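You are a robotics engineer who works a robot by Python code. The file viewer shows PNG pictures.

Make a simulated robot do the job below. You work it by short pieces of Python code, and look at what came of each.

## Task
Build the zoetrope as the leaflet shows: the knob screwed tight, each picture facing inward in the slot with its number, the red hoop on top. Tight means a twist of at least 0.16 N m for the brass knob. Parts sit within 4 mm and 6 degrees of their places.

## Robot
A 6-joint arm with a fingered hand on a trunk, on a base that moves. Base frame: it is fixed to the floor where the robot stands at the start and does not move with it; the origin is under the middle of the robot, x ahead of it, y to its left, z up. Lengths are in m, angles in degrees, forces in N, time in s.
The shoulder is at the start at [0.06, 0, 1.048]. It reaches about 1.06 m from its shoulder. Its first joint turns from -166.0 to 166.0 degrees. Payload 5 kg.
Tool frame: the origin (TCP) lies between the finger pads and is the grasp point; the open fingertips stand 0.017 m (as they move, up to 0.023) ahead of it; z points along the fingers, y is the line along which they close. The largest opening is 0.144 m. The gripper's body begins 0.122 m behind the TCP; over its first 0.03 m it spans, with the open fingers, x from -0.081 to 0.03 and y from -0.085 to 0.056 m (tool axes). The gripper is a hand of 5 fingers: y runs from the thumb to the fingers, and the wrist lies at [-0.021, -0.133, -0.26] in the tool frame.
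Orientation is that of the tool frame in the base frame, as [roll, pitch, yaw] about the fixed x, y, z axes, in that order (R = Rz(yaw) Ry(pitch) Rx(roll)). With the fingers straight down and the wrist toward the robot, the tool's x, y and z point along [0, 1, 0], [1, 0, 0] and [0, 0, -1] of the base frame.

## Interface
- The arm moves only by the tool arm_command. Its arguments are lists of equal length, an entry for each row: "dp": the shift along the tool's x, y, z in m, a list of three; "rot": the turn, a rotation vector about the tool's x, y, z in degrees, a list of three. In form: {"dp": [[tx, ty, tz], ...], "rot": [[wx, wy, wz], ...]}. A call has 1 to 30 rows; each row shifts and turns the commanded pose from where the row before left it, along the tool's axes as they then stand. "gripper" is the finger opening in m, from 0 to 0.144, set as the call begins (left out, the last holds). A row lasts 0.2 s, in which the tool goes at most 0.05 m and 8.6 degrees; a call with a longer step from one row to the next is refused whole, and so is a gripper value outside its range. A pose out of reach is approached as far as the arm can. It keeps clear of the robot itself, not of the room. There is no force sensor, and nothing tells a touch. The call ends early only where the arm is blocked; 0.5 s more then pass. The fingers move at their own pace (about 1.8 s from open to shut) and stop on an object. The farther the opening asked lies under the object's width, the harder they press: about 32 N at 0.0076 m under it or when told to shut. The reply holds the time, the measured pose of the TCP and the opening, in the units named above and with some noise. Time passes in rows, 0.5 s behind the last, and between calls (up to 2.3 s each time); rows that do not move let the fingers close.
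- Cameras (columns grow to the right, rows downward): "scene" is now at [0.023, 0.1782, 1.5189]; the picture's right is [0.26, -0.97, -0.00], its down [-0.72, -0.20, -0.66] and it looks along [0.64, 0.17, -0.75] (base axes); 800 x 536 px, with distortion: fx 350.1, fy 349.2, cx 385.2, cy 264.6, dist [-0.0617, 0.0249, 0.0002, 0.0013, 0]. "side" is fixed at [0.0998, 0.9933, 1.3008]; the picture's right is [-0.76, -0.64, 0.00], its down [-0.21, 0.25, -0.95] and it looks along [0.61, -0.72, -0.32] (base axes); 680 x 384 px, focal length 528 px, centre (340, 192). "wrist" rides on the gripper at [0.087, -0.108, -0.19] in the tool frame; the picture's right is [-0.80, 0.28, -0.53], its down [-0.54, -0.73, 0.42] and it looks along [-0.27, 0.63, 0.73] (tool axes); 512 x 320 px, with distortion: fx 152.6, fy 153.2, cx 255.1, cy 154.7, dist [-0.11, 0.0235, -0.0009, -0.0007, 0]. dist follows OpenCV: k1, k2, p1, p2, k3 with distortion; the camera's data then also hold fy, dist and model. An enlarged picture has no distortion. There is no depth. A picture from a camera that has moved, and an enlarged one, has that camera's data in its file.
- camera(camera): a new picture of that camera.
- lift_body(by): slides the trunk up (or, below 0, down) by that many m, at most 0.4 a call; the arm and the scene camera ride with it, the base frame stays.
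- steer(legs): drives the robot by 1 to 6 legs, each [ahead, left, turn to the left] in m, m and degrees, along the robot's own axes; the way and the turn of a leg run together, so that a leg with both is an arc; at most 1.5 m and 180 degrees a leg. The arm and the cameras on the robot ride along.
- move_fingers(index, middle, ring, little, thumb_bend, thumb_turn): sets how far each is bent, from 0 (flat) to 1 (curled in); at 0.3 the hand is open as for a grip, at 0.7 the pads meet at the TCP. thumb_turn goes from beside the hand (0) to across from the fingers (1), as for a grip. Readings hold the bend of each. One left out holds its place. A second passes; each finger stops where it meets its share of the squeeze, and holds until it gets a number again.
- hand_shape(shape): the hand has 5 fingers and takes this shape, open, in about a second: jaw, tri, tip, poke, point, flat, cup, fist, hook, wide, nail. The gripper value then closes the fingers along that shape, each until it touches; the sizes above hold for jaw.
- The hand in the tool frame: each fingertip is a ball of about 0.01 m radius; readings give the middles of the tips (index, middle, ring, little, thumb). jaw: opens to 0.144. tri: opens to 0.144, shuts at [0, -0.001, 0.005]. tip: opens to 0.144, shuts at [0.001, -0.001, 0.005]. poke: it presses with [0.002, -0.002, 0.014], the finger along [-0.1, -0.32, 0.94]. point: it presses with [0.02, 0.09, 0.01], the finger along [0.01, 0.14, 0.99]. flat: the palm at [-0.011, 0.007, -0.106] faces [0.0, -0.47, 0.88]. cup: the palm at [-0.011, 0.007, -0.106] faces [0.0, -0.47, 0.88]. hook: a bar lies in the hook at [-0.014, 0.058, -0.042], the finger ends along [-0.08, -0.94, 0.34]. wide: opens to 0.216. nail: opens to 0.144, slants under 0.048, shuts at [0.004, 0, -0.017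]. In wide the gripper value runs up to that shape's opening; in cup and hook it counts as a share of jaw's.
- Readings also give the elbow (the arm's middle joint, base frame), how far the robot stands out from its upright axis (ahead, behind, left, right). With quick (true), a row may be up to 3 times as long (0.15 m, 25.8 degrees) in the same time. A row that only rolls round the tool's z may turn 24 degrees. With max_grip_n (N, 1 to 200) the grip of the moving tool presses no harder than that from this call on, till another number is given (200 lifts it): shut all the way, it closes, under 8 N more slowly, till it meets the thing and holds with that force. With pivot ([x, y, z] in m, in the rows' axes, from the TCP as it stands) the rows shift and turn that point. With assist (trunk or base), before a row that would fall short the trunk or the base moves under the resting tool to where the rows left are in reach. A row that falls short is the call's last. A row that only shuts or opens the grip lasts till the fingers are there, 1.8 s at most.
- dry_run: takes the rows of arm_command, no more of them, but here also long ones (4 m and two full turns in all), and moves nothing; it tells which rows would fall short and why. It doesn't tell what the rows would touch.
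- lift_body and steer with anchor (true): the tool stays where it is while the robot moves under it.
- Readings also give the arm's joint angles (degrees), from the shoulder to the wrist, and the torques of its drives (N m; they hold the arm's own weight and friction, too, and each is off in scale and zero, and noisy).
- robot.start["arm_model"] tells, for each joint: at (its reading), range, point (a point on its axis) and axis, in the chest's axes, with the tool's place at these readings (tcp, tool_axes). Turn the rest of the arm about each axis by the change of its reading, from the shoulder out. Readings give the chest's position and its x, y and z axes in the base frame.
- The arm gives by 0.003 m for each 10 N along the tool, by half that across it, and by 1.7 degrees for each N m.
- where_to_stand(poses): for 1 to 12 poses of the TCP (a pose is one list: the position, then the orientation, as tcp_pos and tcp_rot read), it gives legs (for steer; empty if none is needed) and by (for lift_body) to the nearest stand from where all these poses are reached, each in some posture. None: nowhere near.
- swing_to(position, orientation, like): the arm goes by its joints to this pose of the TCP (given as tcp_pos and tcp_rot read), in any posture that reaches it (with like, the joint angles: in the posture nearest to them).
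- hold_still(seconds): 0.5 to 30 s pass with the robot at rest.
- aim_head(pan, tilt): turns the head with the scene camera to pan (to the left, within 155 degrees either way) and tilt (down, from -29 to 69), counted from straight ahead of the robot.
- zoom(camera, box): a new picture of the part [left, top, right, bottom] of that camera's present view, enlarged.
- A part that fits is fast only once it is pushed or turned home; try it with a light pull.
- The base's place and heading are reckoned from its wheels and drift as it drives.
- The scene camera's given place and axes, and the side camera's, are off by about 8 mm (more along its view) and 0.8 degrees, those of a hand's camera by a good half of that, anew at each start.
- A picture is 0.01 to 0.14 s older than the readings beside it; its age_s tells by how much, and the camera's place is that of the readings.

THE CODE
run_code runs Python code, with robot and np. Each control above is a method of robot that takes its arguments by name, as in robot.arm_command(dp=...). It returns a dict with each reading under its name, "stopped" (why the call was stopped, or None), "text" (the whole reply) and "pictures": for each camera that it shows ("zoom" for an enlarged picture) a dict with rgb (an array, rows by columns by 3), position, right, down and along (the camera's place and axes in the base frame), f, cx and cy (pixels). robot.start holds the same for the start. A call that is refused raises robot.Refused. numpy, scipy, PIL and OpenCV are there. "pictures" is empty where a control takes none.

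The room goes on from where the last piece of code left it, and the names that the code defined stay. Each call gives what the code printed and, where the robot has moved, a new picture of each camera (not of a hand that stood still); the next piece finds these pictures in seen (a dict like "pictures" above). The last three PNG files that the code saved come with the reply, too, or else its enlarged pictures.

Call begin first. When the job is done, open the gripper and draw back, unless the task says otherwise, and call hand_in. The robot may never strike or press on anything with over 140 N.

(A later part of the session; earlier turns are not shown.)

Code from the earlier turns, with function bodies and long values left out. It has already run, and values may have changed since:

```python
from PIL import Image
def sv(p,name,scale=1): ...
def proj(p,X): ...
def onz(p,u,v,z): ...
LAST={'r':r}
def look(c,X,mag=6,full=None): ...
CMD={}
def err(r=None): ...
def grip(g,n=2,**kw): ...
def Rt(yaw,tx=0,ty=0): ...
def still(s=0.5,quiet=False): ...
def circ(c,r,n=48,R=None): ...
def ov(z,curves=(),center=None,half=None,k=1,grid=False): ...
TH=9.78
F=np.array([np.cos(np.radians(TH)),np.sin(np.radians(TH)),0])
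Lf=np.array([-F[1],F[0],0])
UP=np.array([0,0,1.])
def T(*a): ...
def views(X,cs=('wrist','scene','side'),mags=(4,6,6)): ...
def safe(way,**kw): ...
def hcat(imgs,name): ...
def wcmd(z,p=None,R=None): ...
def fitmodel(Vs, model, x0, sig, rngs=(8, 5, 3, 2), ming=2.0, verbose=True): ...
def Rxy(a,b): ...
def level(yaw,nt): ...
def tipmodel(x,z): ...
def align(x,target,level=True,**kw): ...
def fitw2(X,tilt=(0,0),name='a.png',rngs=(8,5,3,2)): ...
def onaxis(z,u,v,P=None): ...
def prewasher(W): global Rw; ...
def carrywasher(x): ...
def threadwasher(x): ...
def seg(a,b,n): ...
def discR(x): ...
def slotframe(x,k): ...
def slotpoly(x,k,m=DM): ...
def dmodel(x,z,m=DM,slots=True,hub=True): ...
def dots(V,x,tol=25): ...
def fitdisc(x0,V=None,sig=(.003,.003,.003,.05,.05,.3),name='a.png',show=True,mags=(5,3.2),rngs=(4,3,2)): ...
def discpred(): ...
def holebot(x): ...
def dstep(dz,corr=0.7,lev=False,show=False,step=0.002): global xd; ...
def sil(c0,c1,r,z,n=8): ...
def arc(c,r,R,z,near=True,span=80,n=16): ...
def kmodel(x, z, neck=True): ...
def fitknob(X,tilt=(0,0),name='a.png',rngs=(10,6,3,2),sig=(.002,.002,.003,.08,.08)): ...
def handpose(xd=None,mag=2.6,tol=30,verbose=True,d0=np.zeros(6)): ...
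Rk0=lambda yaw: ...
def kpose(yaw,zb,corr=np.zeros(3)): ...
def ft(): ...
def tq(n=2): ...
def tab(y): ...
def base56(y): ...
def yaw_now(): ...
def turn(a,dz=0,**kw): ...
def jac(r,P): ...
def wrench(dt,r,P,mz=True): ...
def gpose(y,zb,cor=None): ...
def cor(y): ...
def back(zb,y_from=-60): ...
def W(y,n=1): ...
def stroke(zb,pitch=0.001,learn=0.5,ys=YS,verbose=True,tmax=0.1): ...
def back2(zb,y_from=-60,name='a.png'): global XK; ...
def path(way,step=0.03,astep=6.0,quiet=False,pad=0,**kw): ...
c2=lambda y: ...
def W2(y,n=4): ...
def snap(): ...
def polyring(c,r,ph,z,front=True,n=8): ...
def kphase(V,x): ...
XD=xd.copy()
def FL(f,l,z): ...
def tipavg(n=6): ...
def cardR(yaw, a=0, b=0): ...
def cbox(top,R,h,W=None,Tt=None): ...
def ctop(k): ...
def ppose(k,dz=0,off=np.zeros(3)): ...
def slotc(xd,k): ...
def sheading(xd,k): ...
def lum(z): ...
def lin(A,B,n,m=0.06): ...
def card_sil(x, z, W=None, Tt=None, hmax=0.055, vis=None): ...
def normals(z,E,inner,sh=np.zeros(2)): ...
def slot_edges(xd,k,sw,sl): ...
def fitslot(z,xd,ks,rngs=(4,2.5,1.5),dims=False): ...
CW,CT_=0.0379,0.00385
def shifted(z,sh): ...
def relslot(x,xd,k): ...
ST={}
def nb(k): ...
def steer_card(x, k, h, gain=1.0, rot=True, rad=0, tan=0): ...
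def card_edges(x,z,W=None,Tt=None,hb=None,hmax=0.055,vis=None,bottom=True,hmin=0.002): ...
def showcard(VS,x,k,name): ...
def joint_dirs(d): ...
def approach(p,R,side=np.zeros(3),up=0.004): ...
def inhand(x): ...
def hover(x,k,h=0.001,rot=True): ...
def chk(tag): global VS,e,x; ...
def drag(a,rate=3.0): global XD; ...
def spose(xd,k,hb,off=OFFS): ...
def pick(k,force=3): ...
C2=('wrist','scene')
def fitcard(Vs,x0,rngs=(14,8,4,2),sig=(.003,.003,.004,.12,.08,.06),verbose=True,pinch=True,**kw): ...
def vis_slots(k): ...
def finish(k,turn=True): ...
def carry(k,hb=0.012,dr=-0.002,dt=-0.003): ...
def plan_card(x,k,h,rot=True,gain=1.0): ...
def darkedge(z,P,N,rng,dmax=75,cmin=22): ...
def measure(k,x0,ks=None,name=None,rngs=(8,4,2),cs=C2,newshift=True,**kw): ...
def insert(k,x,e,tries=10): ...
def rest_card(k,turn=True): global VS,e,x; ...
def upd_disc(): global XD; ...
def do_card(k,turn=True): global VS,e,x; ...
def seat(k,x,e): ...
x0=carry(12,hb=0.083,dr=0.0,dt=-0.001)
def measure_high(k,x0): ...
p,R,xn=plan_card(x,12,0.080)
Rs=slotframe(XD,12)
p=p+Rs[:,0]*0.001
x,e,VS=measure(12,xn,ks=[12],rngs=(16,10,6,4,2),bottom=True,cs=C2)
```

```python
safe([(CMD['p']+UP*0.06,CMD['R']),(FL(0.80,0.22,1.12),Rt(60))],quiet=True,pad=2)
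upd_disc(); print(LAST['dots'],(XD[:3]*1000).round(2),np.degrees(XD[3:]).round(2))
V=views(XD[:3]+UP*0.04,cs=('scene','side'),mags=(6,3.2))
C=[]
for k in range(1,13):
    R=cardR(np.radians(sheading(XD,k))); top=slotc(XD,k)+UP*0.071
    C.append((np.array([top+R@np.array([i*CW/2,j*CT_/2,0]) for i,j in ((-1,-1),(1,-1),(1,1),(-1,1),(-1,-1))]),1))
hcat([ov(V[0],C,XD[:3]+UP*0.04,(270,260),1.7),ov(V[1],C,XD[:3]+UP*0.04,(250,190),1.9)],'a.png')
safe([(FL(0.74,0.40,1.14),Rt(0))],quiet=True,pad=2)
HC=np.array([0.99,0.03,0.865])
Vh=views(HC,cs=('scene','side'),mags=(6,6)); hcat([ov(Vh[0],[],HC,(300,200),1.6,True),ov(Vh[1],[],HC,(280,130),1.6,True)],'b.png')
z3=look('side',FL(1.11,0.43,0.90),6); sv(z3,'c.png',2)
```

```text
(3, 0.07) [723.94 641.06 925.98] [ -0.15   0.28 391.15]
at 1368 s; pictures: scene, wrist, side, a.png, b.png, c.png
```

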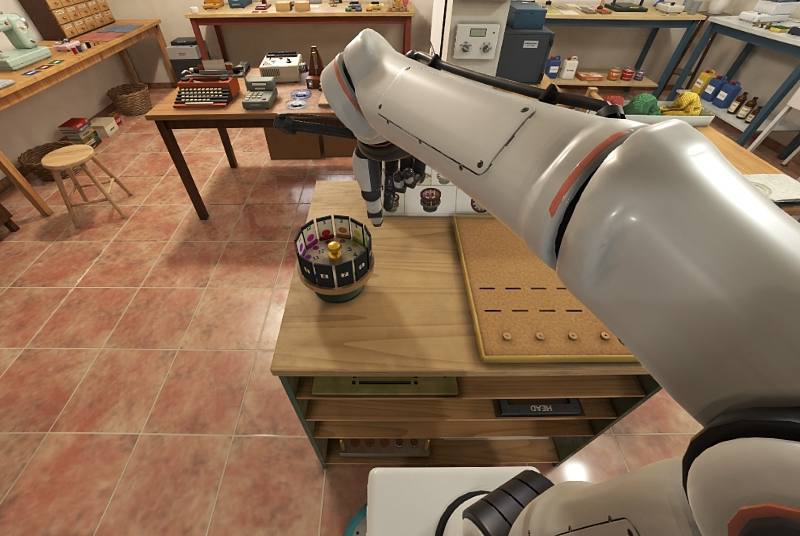

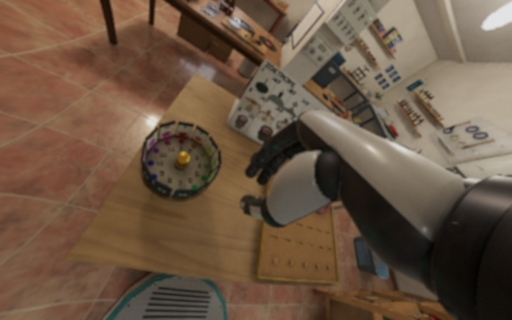

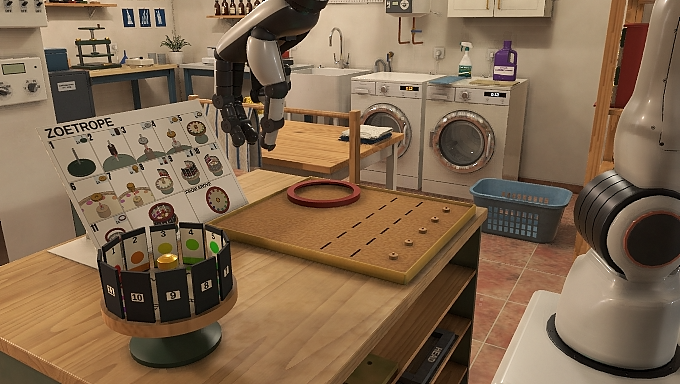

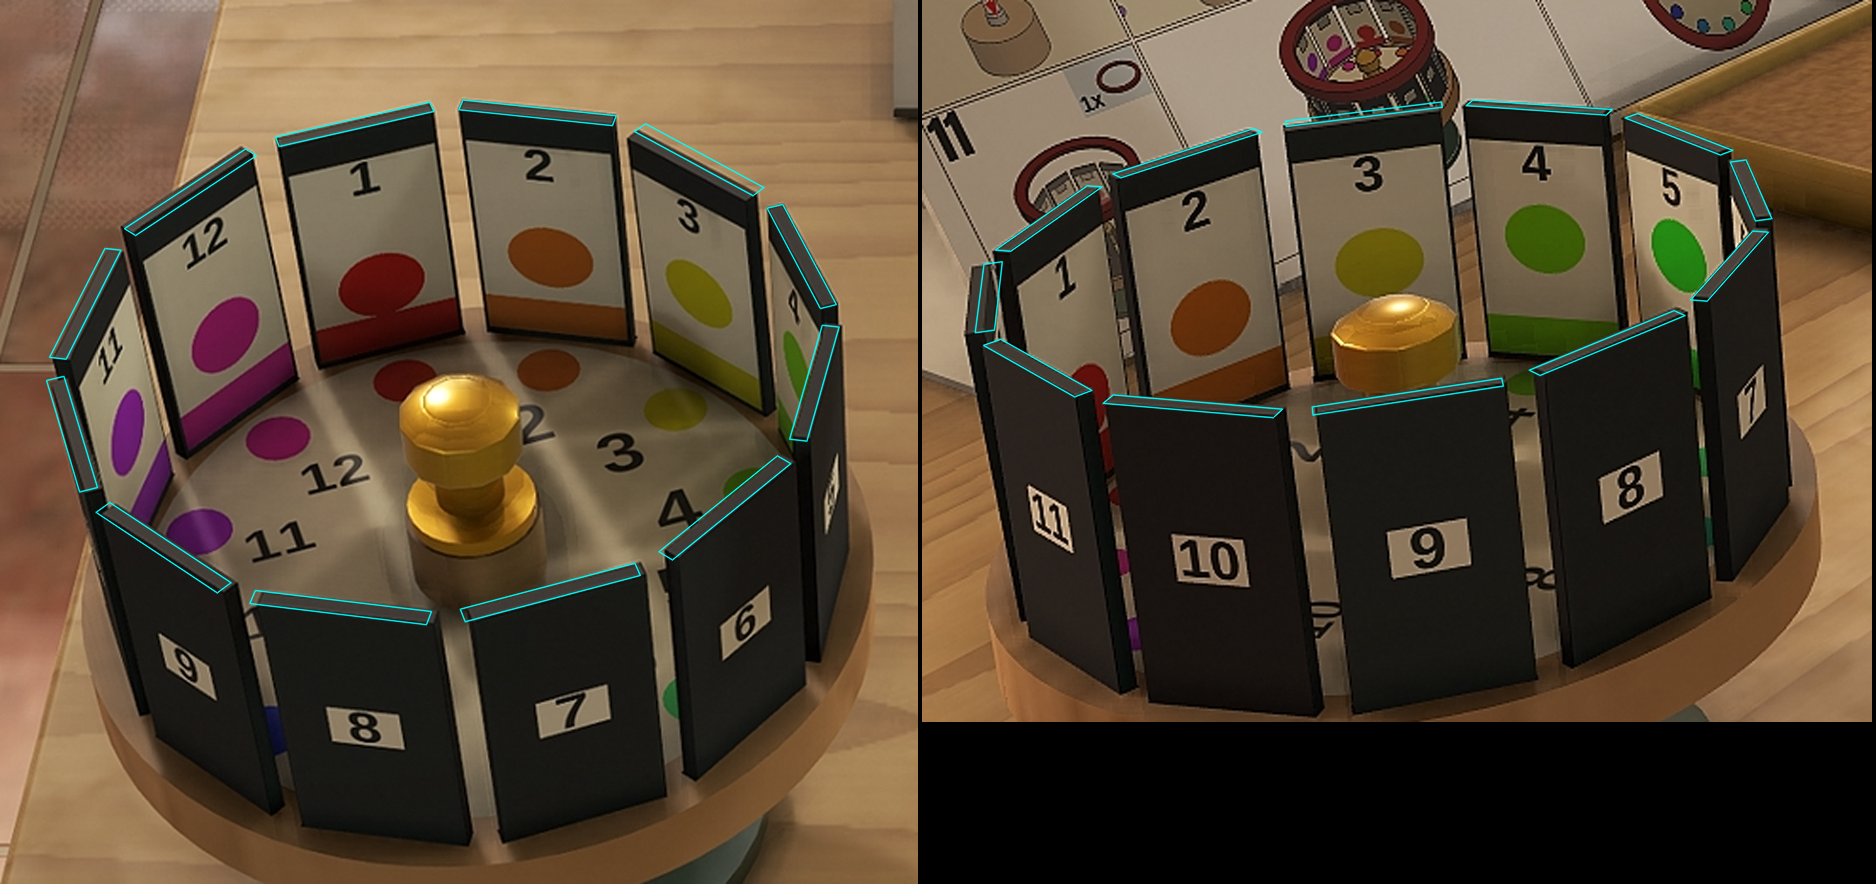

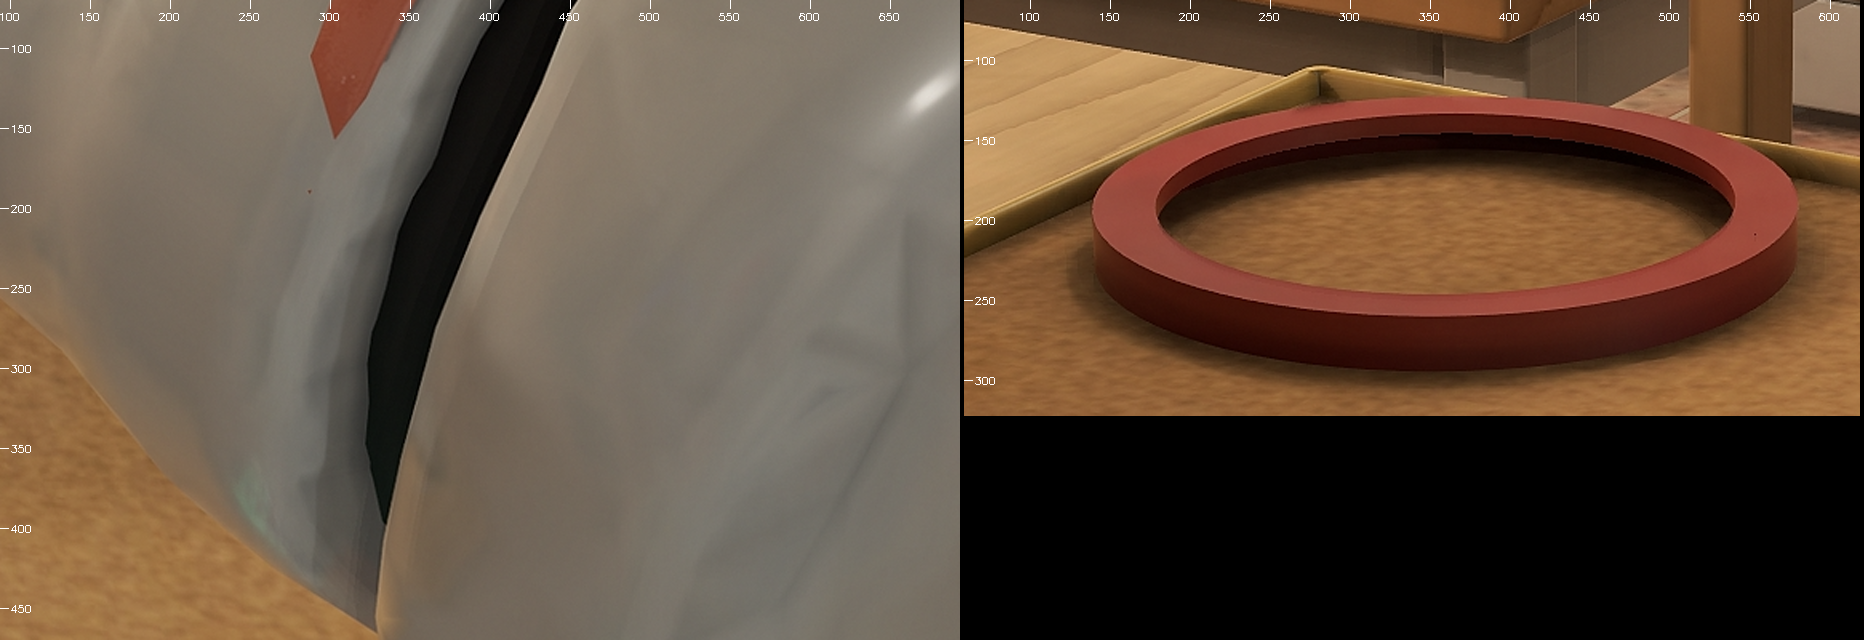

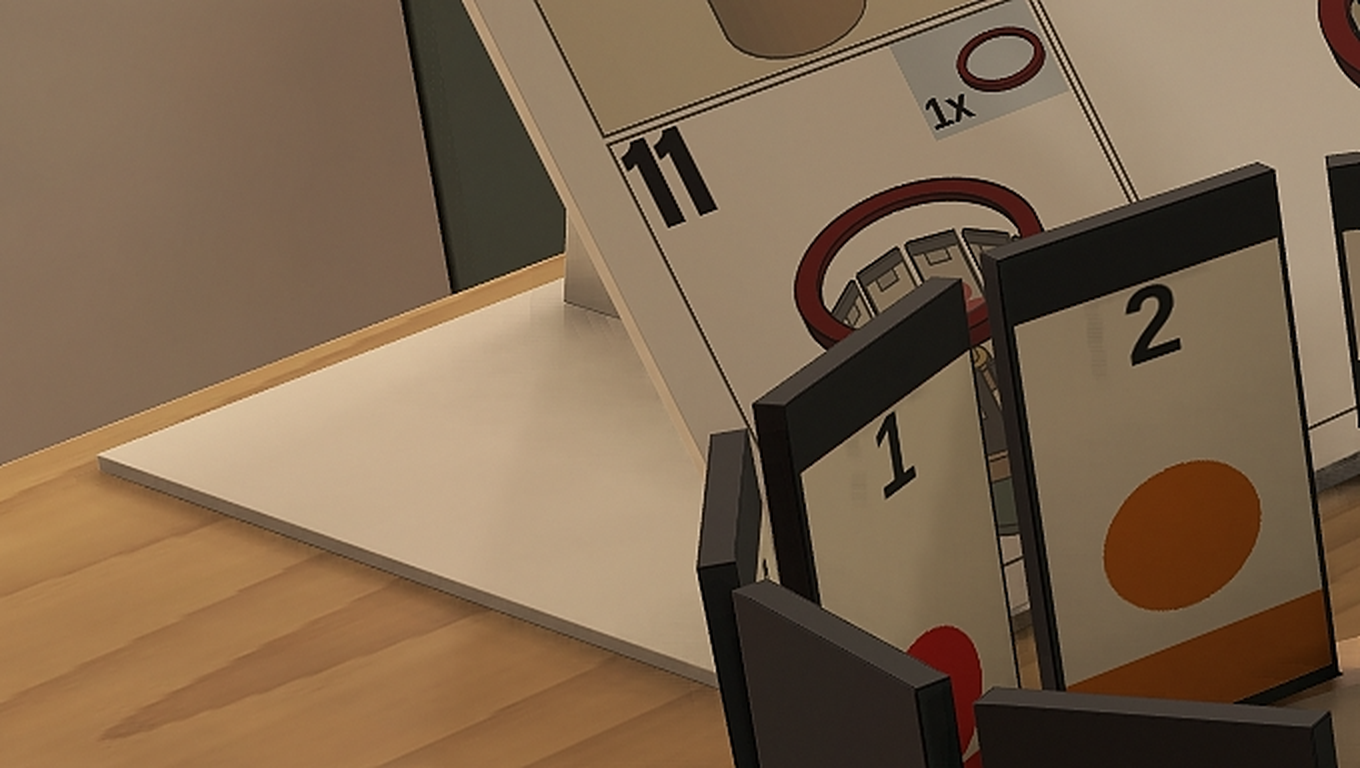

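```python
safe([(FL(0.70,0.55,1.16),Rt(-40))],quiet=True,pad=2)
Vh=views(HC,cs=('scene','side'),mags=(6,6))
HM=dict(ro=0.0955,ri=0.0785,h=0.0155,tf=0.006,rs=0.091)
def hmodel(x,z,m=None,extra=False):
    # x: top-face centre(3), tilt(2)
    m=m or HM; R=Rxy(x[3],x[4]); n=R@UP; c=np.array(x[:3])
    L=[circ(c,m['ro'],90,R),circ(c,m['ri'],90,R),arc(c-n*m['h'],m['ro'],R,z),arc(c-n*m['tf'],m['ri'],R,z,False,55)]
    if extra: L.append(arc(c-n*m['h'],m['rs'],R,z,False,35))
    return L
top=[T((Vh[0],(400,268)),(Vh[1],(360,197)))]
a=onz(Vh[1],139,195,0.8735); b=onz(Vh[1],580,190,0.8735); print(a,b,np.linalg.norm(a-b))
x0=np.r_[(a+b)/2,0,0]
mod=lambda x,z: hmodel(x[:5],z,dict(ro=x[5],ri=x[6],h=x[7],tf=x[8]))
xh=fitmodel(Vh,mod,[*x0,0.0955,0.0785,0.0155,0.006],[.01,.01,.004,.01,.01,.004,.004,.003,.002],rngs=(20,12,8,5,3,2))
print(xh.round(4)); HM.update(ro=xh[5],ri=xh[6],h=xh[7],tf=xh[8])
hcat([ov(z,[(c,1) for c in hmodel(xh,z,extra=True)],xh[:3],h,k,True) for z,h,k in zip(Vh,((250,170),(250,110)),(1.85,1.85))],'a.png')
im=ov(Vh[1],[],xh[:3]+np.array([0.035,-0.04,0]),(230,50),4,True); im=np.clip((im/255.)**0.55*300,0,255).astype('uint8'); Image.fromarray(im).save('b.png')
```

```text
[1.0357317  0.10729114 0.8735    ] [ 0.89730532 -0.02278116  0.8735    ] 0.18994911353829597
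fit: n 227 of 428 med px 0.2
[ 0.9563  0.0538  0.8811 -0.0016  0.0068  0.0936  0.077   0.0146  0.0058]
at 1371 s; pictures: scene, wrist, side, a.png, b.png
```

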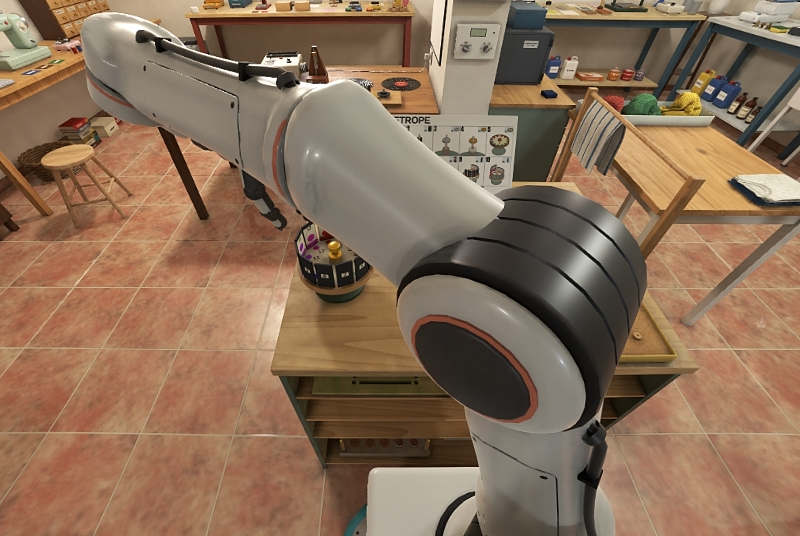

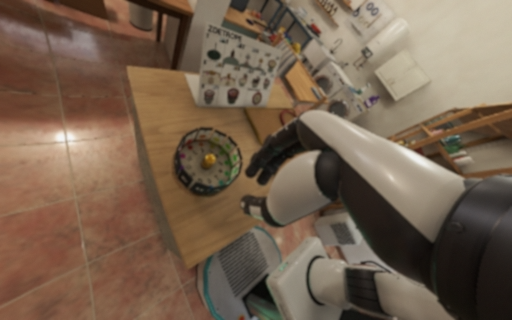

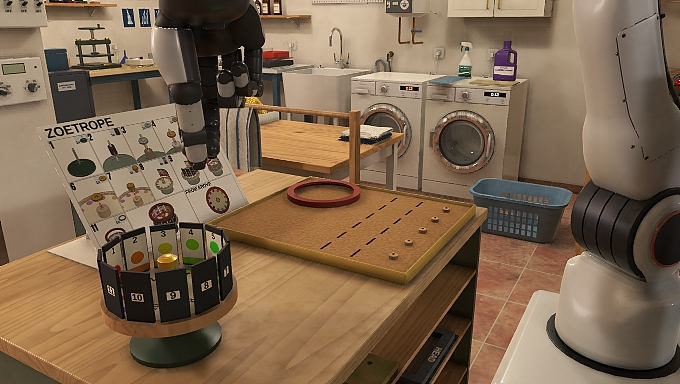

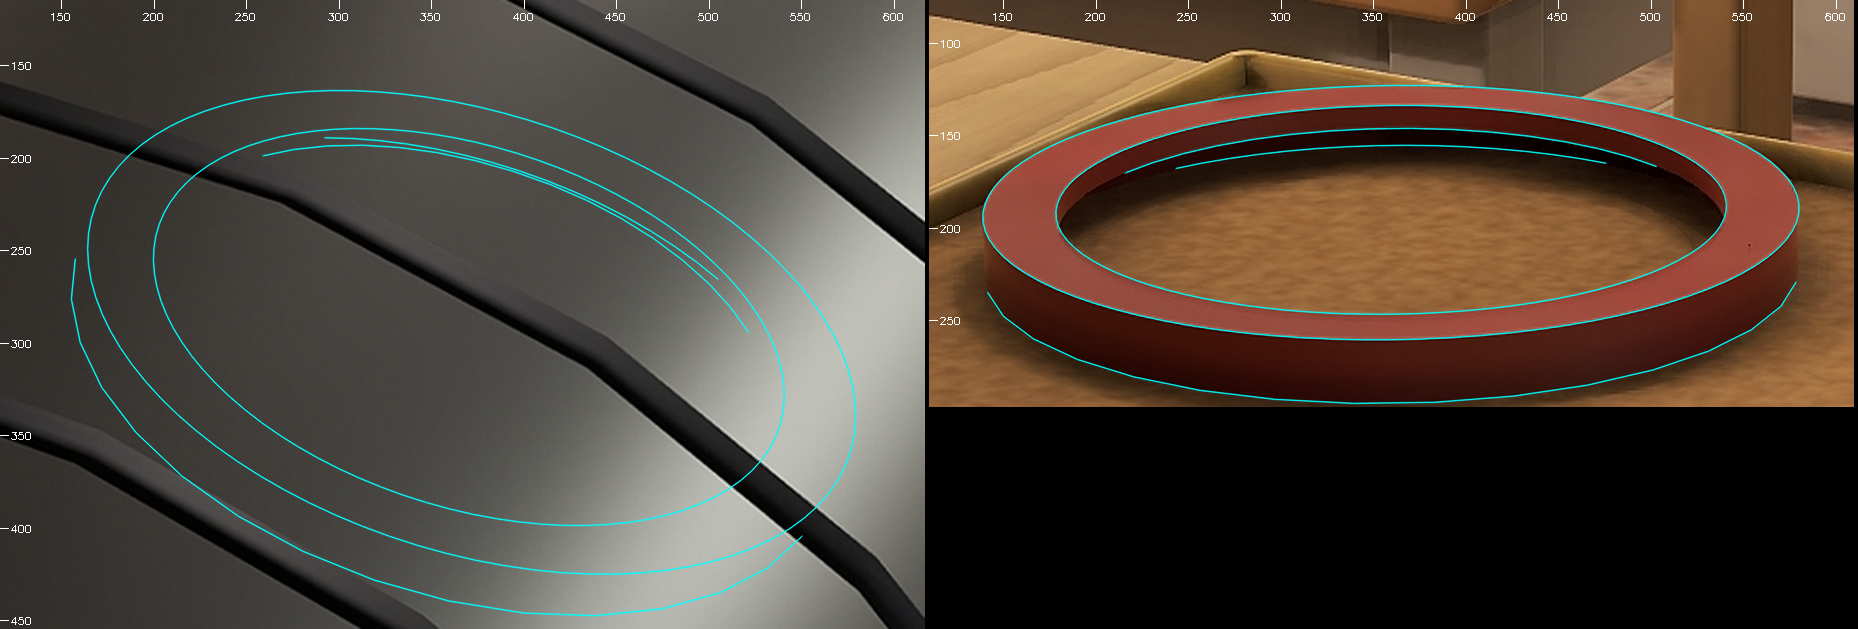

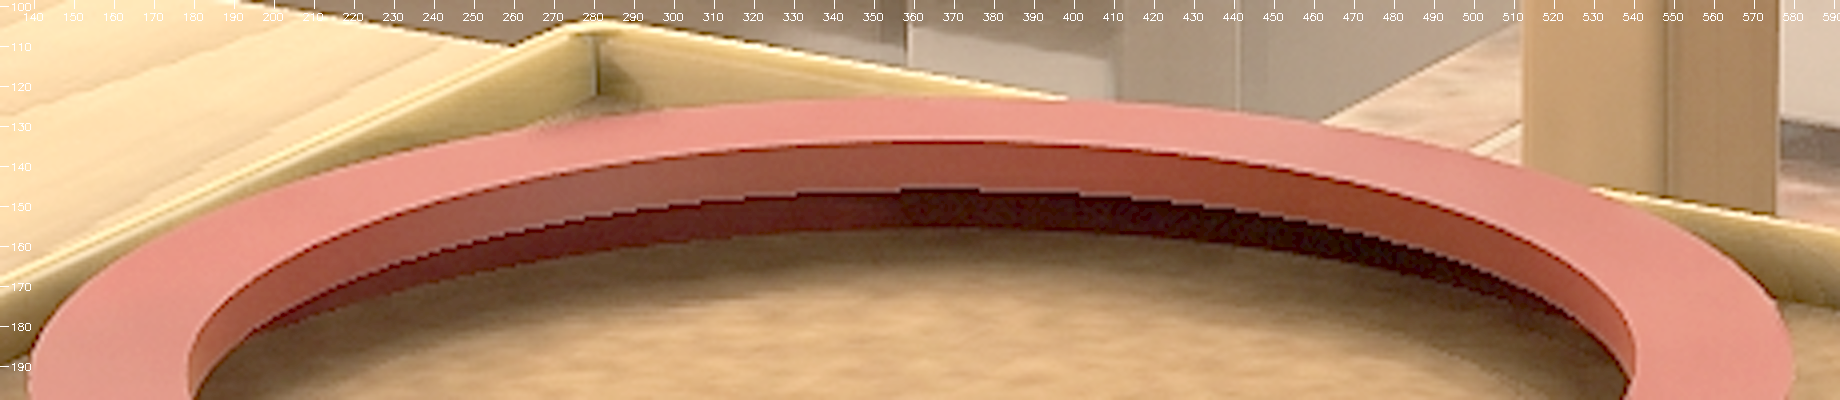

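```python
safe([(np.array([0.72,0.73,1.125]),Rt(-30))],quiet=True,pad=2)
HC=np.array([0.966,0.042,0.8735])
Vh=views(HC,cs=('scene','side'),mags=(6,6))
xh=fitmodel(Vh,mod,[*HC,0,0,0.095,0.078,0.015,0.006],[.01,.01,.004,.01,.01,.004,.004,.003,.002],rngs=(16,10,6,4,3,2))
print(xh.round(4)); HM.update(ro=xh[5],ri=xh[6],h=xh[7],tf=xh[8])
for rs in (0.088,0.090,0.092):
    P=proj(Vh[1],arc(xh[:3]-UP*HM['h'],rs,np.eye(3),Vh[1],False,20)); print(rs,P[:,1].min().round(1))
L=lum(Vh[1]); u=int(P[8,0]); v=int(P[:,1].min()); print(u,v,L[v-14:v+8,u-8:u+8].mean(1).round(0))
hcat([ov(z,[(c,1) for c in hmodel(xh,z,extra=True)],xh[:3],h,k,True) for z,h,k in zip(Vh,((250,190),(250,110)),(1.85,1.85))],'a.png')
print('F,L',xh[:3]@F,xh[:3]@Lf)
```

```text
fit: n 278 of 428 med px 0.21
[ 0.9604  0.0493  0.8791 -0.0022  0.0067  0.094   0.0773  0.0146  0.0059]
0.088 156.9
0.09 155.5
0.092 154.2
333 154 [51. 51. 51. 50. 49. 47. 52.  8.  8.  7.  9. 10. 11. 10. 10.  9. 10. 18. 16. 17. 18. 20.]
F,L 0.9548267983764022 -0.11456050175090012
at 1373 s; pictures: scene, wrist, side, a.png
```

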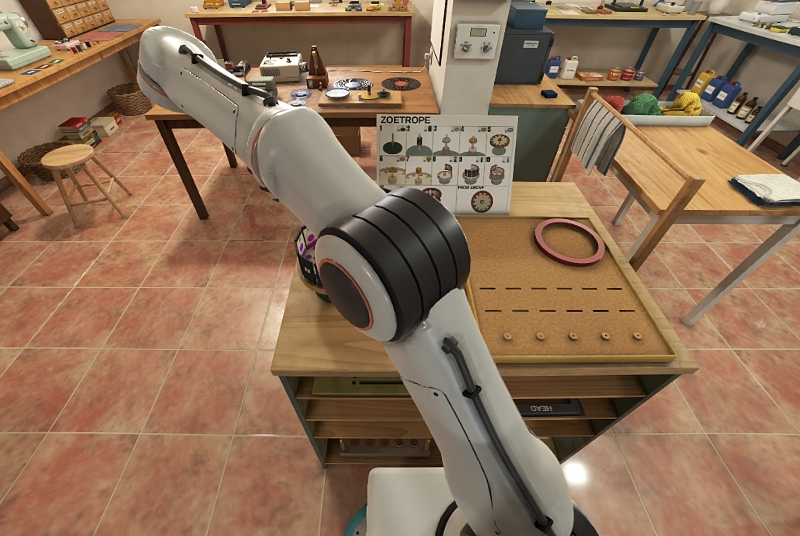

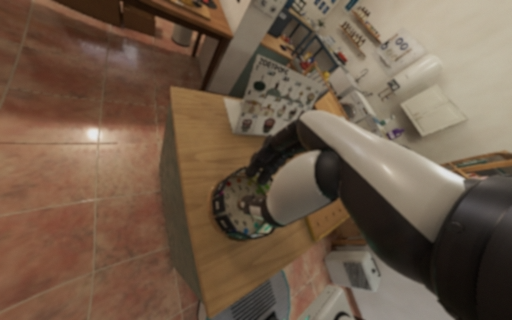

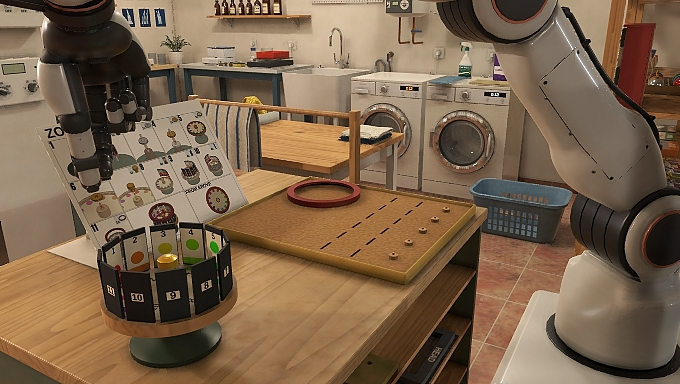

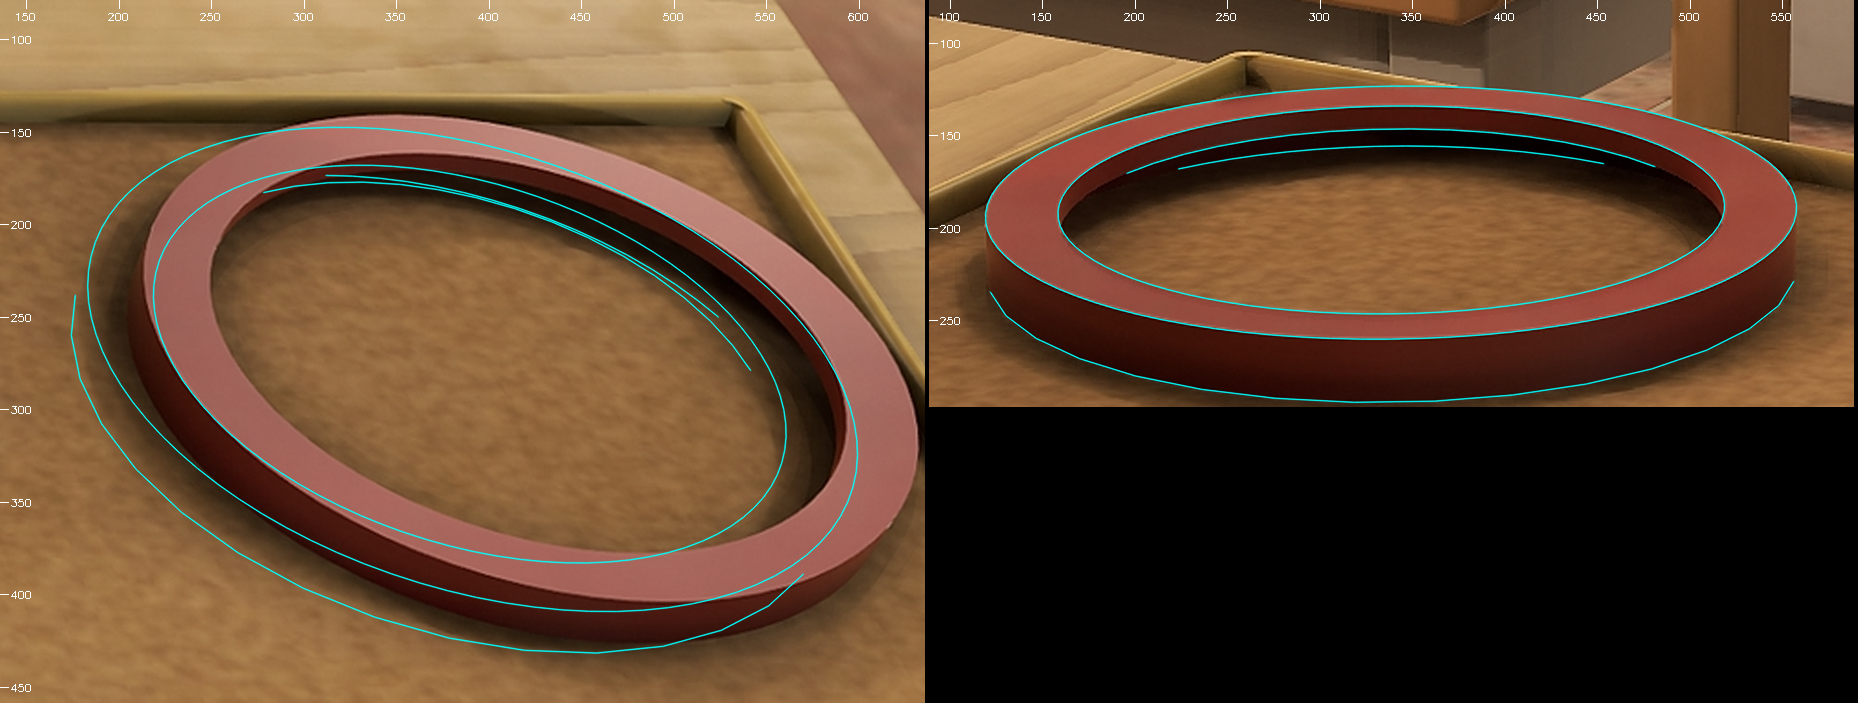

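```python
c,er=T((Vh[0],(423,272)),(Vh[1],(338,190))); print(c,er)
xh=fitmodel(Vh,mod,[*c,0,0,0.0955,0.0785,0.015,0.006],[.01,.01,.004,.01,.01,.004,.004,.003,.002],rngs=(10,6,4,3,2))
print(xh.round(4)); HM.update(ro=xh[5],ri=xh[6],h=xh[7],tf=xh[8])
for rs in (0.088,0.090,0.092,0.094):
    P=proj(Vh[1],arc(xh[:3]-Rxy(xh[3],xh[4])@UP*HM['h'],rs,Rxy(xh[3],xh[4]),Vh[1],False,20)); print(rs,P[:,1].min().round(1))
hcat([ov(z,[(c,1) for c in hmodel(xh,z,extra=True)],xh[:3],h,k,True) for z,h,k in zip(Vh,((250,190),(250,110)),(1.85,1.85))],'a.png')
print('F,L',xh[:3]@F,xh[:3]@Lf); XH=xh[:5].copy()
```

```text
[0.98200642 0.02371264 0.86515265] [2.07 2.07]
fit: n 437 of 428 med px 0.23
[ 0.9798  0.0278  0.8695 -0.0016  0.0054  0.0961  0.079   0.015   0.006 ]
0.088 158.8
0.09 157.5
0.092 156.2
0.094 154.9
F,L 0.9702444846354187 -0.13899135033556959
at 1373 s; pictures: a.png
```

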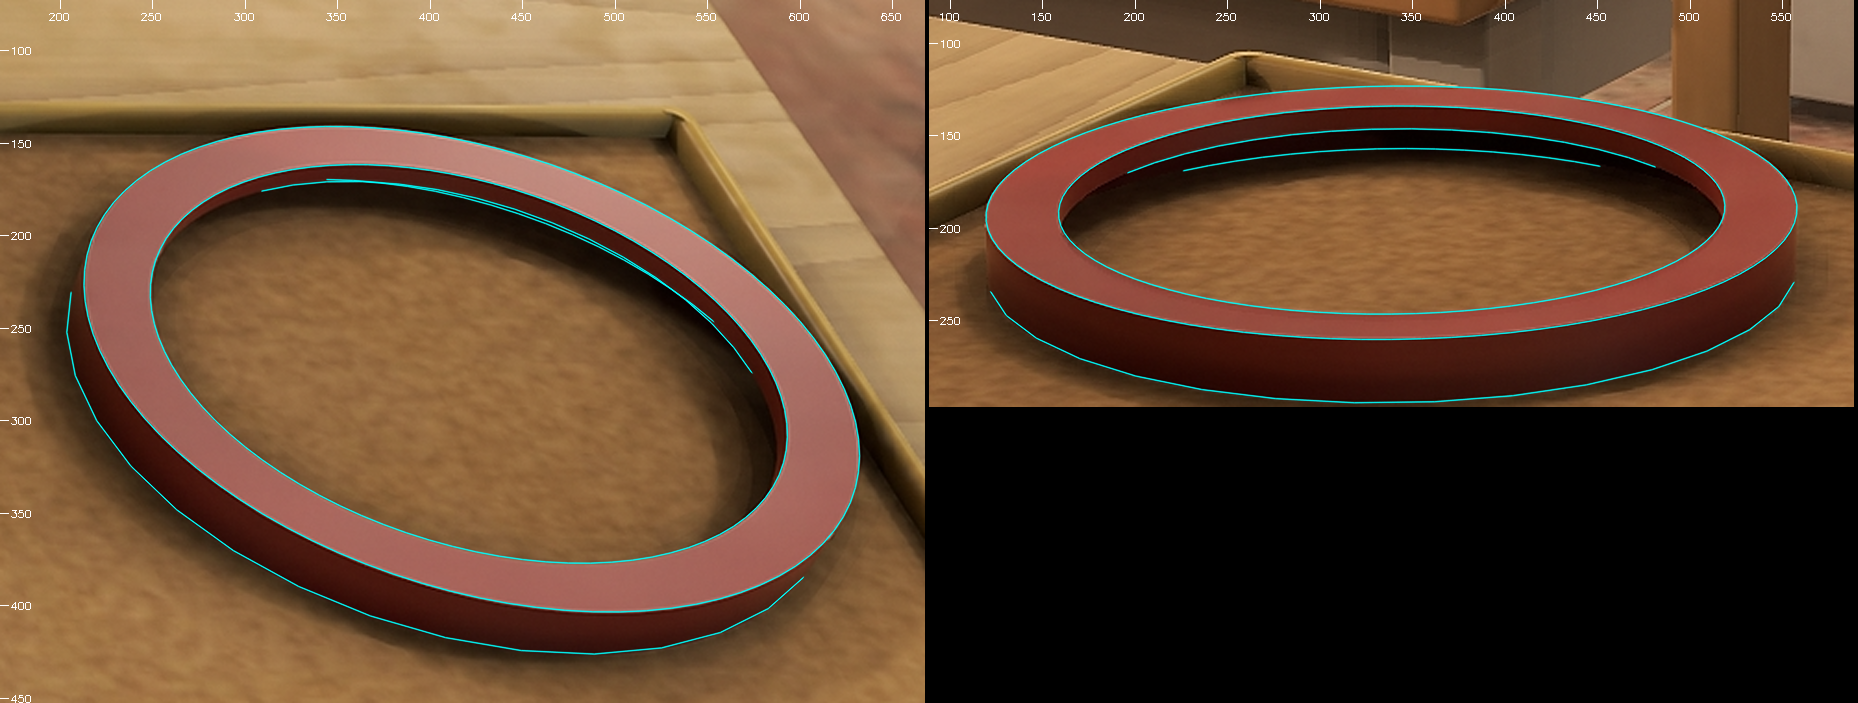

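```python
HM['rs']=0.0915
# tray rim near the hoop
for uv in ((160,146),(530,147),(545,160),(650,320)): 
    P=onz(Vh[0],*uv,0.8545); print(uv,(P@F).round(4),(P@Lf).round(4))
safe([(FL(0.74,0.20,1.15),Rt(TH))],quiet=True,pad=1)
r=robot.hand_shape(shape='wide'); still(1.5,True)
for g in (0.216,0.205,0.192,0.185):
    grip(g,n=2,max_grip_n=10); print(g,tipavg().tolist())
X=CMD['p']+UP*0.03
V=views(X,cs=('scene','side'),mags=(3,3)); hcat([ov(z,[]) for z in V],'a.png')
```

```text
(160, 146) 1.079 -0.0473
(530, 147) 1.0809 -0.2449
(545, 160) 1.07 -0.2485
(650, 320) 0.9471 -0.2496
grip 0.2153 [0.0078, 0.1175, -0.0251] [-0.0005, -0.1203, -0.023] [0.14, 0.15, 0.12, 0.0, 0.0, 1.0] err [ 1.6 -1.4  1.1] [ 0.03 -0.2   0.32]
0.216 [[7.8, 117.5, -25.1], [-15.2, 117.6, -24.0], [-39.3, 118.9, -30.7], [-65.8, 112.4, -57.3], [-0.5, -120.3, -23.0]]
grip 0.2032 [0.0079, 0.111, -0.0172] [-0.0005, -0.113, -0.0189] [0.17, 0.18, 0.15, 0.03, 0.0, 1.0] err [ 1.5 -2.3  0.5] [ 0.03 -0.2   0.32]
0.205 [[7.8, 112.2, -19.0], [-15.5, 111.6, -18.1], [-39.7, 114.3, -23.6], [-63.1, 106.3, -47.6], [0.1, -113.8, -19.5]]
grip 0.1929 [0.0086, 0.1049, -0.013] [-0.0003, -0.1088, -0.0121] [0.21, 0.21, 0.19, 0.08, 0.0, 1.0] err [ 1.5 -2.3  0.5] [ 0.03 -0.2   0.32]
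0.192 [[8.6, 104.9, -13.0], [-14.7, 105.7, -12.2], [-38.5, 107.5, -16.2], [-62.8, 102.7, -45.2], [0.5, -107.8, -11.1]]
grip 0.1839 [0.009, 0.1016, -0.0088] [-0.0004, -0.1024, -0.0087] [0.23, 0.22, 0.2, 0.13, 0.0, 1.0] err [ 1.5 -2.3  0.5] [ 0.03 -0.2   0.32]
0.185 [[8.0, 102.0, -9.3], [-16.3, 103.9, -9.1], [-39.2, 104.1, -13.6], [-60.6, 96.1, -40.1], [-1.1, -104.6, -9.5]]
at 1391 s; pictures: scene, wrist, side, a.png
```

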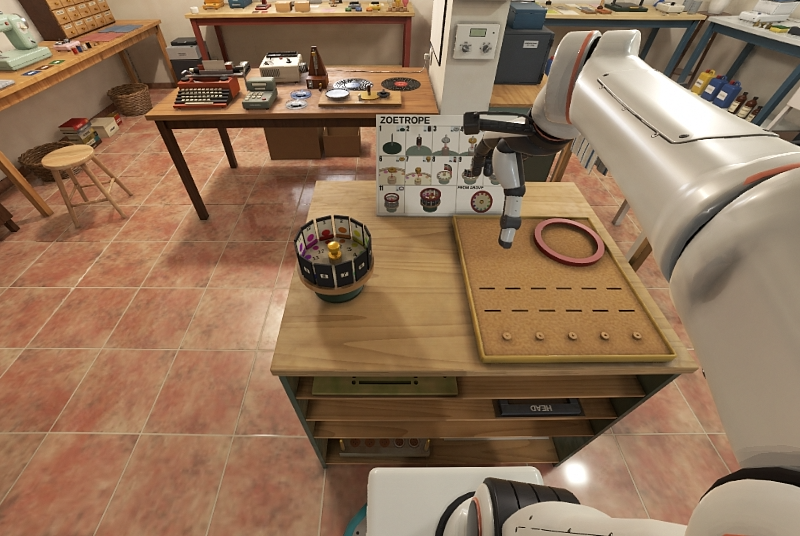

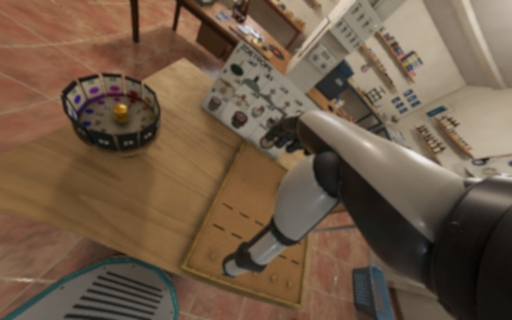

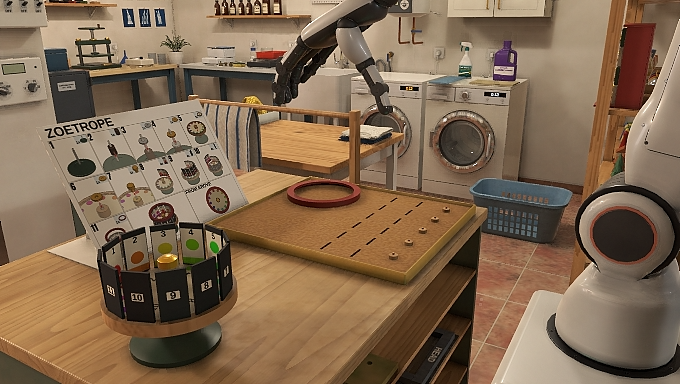

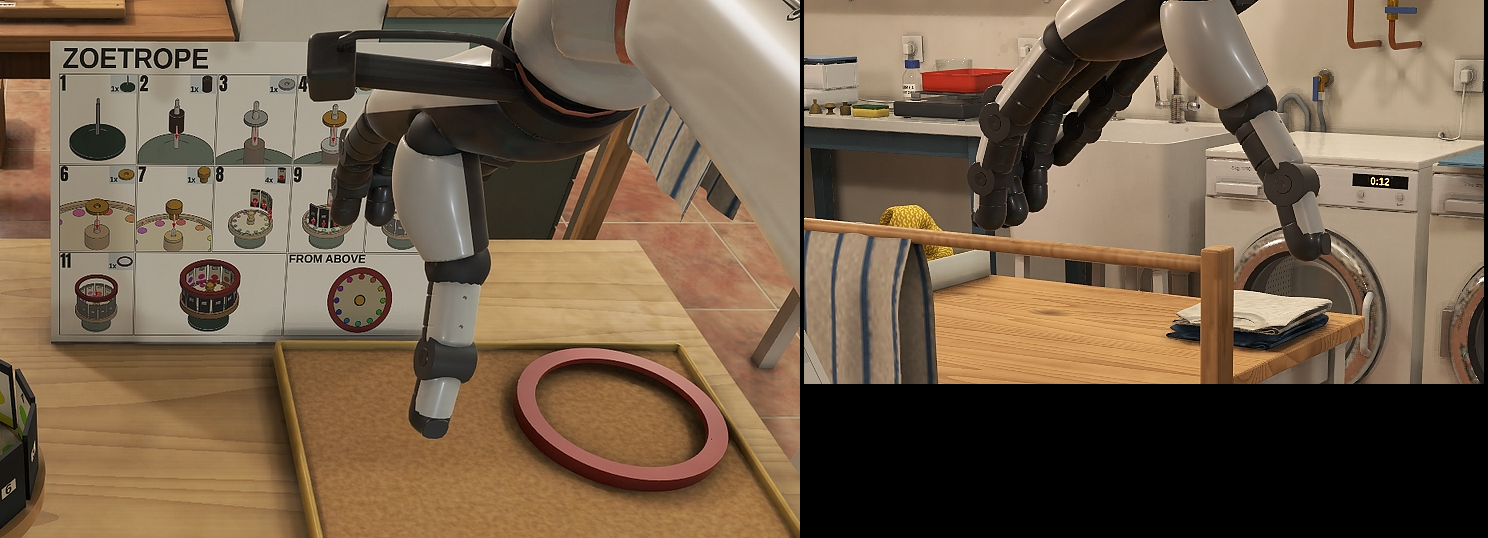

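```python
grip(0.212,n=1)
HT=np.array([-0.003,-0.0012,-0.0165])   # hoop top-face centre in the tool frame when gripped
YH=TH-45+8; RH=Rt(YH,-0.4)
def hpose(c,dz=0,R=None): R=RH if R is None else R; return (np.array(c)+UP*dz-R@HT,R)
safe([hpose(XH[:3],0.20),hpose(XH[:3],0.05),hpose(XH[:3],0.04)],quiet=True,pad=2); print(*err())
def hoop_wrist(c0,name='a.png',tilt=(0,0),sig=(.005,.005,.005,.01,.01),rngs=(12,8,5,3,2),cs=('scene','side'),mags=(6,6)):
    z=wcmd(look('wrist',c0,2.0))
    m=lambda x,z:hmodel(x,z)[:3]
    x=fitmodel([z],m,[*c0,*tilt],sig,rngs=rngs)
    V=views(c0,cs=cs,mags=mags)
    hcat([ov(z,[(c,1) for c in m(x,z)],k=1.7)]+[ov(v,[],c0,h,1.0) for v,h in zip(V,((270,260),(270,190)))],name)
    print('hoop',(x[:3]*1000).round(1),np.degrees(x[3:]).round(2),'in tool',(CMD['R'].T@(x[:3]-CMD['p'])*1000).round(1))
    return x
xw=hoop_wrist(XH[:3]+np.array([-0.001,0.003,0.002]))
```

```text
grip 0.2115 [0.0098, 0.1153, -0.0242] [0.0005, -0.118, -0.0227] [0.15, 0.16, 0.13, 0.0, 0.0, 1.0] err [ 1.5 -2.3  0.6] [ 0.03 -0.2   0.32]
[ 2.8 -3.6  2.5] [-0.13  0.18  0.02]
fit: n 142 of 198 med px 0.23
hoop [977.5  30.6 869.5] [0.49 0.43] in tool [-1.6 -4.7 23.5]
at 1397 s; pictures: scene, wrist, side, a.png
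```

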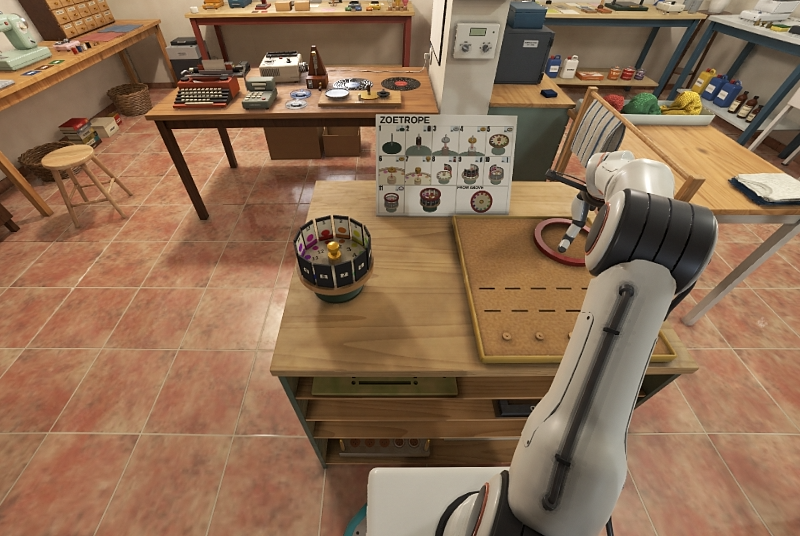

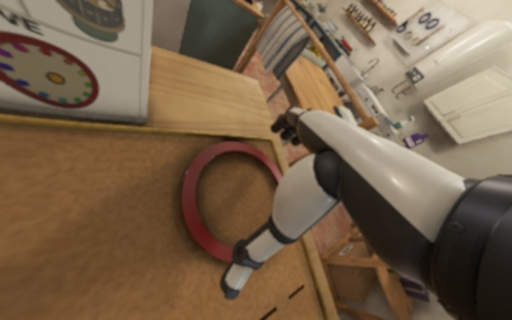

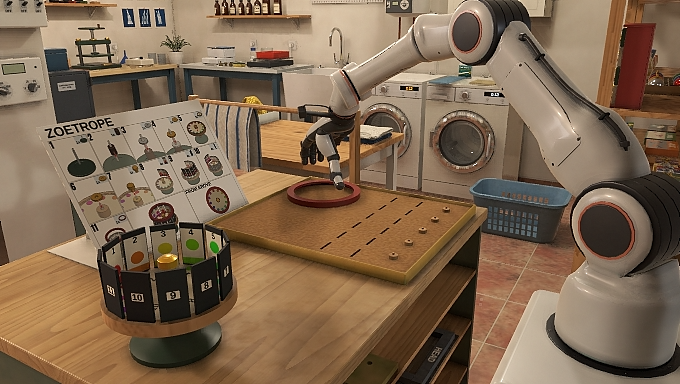

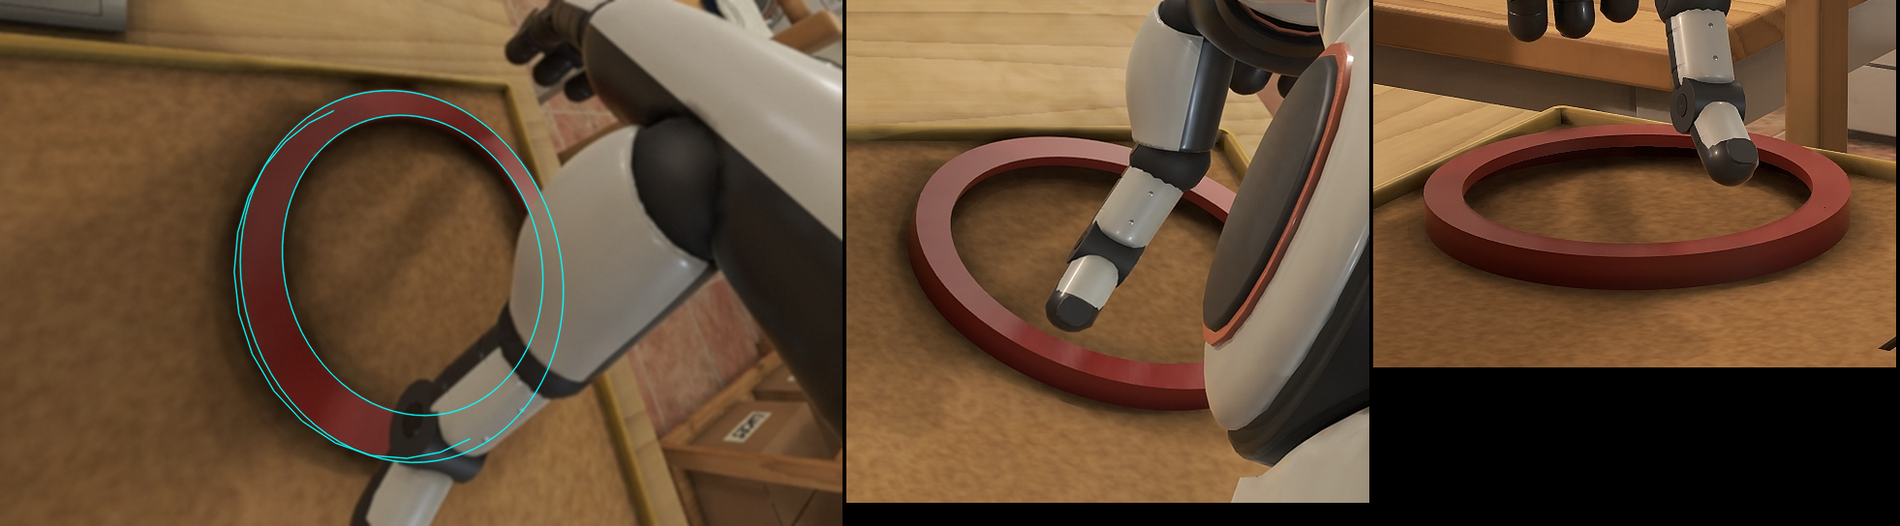

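```python
HC=xw[:3].copy()
safe([hpose(HC,0.03),hpose(HC,0.002)],step=0.005,quiet=True,pad=1)
t0=tq(3)
grip(0.198,n=2,max_grip_n=12); print(wrench(tq(2)-t0,LAST['r'],CMD['p'],False).round(1),LAST['r']['fingertips'])
def tipviews(name='b.png'):
    Pt=CMD['p']+CMD['R']@np.array([0,-0.105,-0.012])+np.array([0.002,-0.003,0]); Pf=CMD['p']+CMD['R']@np.array([0,0.105,-0.012])+np.array([0.002,-0.003,0])
    I=[]
    for c,P in (('wrist',Pt),('wrist',Pf),('scene',Pt),('side',Pt),('side',Pf)):
        z=look(c,P,6 if c!='wrist' else 5); I.append(ov(z,[],P,(95,95) if c=='wrist' else (63,63),2 if c=='wrist' else 3))
    hcat([np.clip((i/255.)**0.7*270,0,255).astype('uint8') for i in I],name)
xw=hoop_wrist(HC,rngs=(8,5,3,2)); tipviews()
```

```text
grip 0.1983 [0.0078, 0.1092, -0.0161] [0.0002, -0.1093, -0.0165] [0.19, 0.2, 0.17, 0.04, 0.0, 1.0] err [ 3.2 -1.8  2.1] [-0.09  0.27  0.02]
[ 0.3 -0.1 -0.3] [[0.0078, 0.1092, -0.0161], [-0.015, 0.1088, -0.0145], [-0.0397, 0.11, -0.0195], [-0.0636, 0.1056, -0.0481], [0.0004, -0.111, -0.017]]
fit: n 144 of 198 med px 0.18
hoop [978.8  29.2 868.4] [0.52 0.04] in tool [ -3.6   0.5 -13.4]
at 1403 s; pictures: scene, wrist, side, a.png, b.png
```

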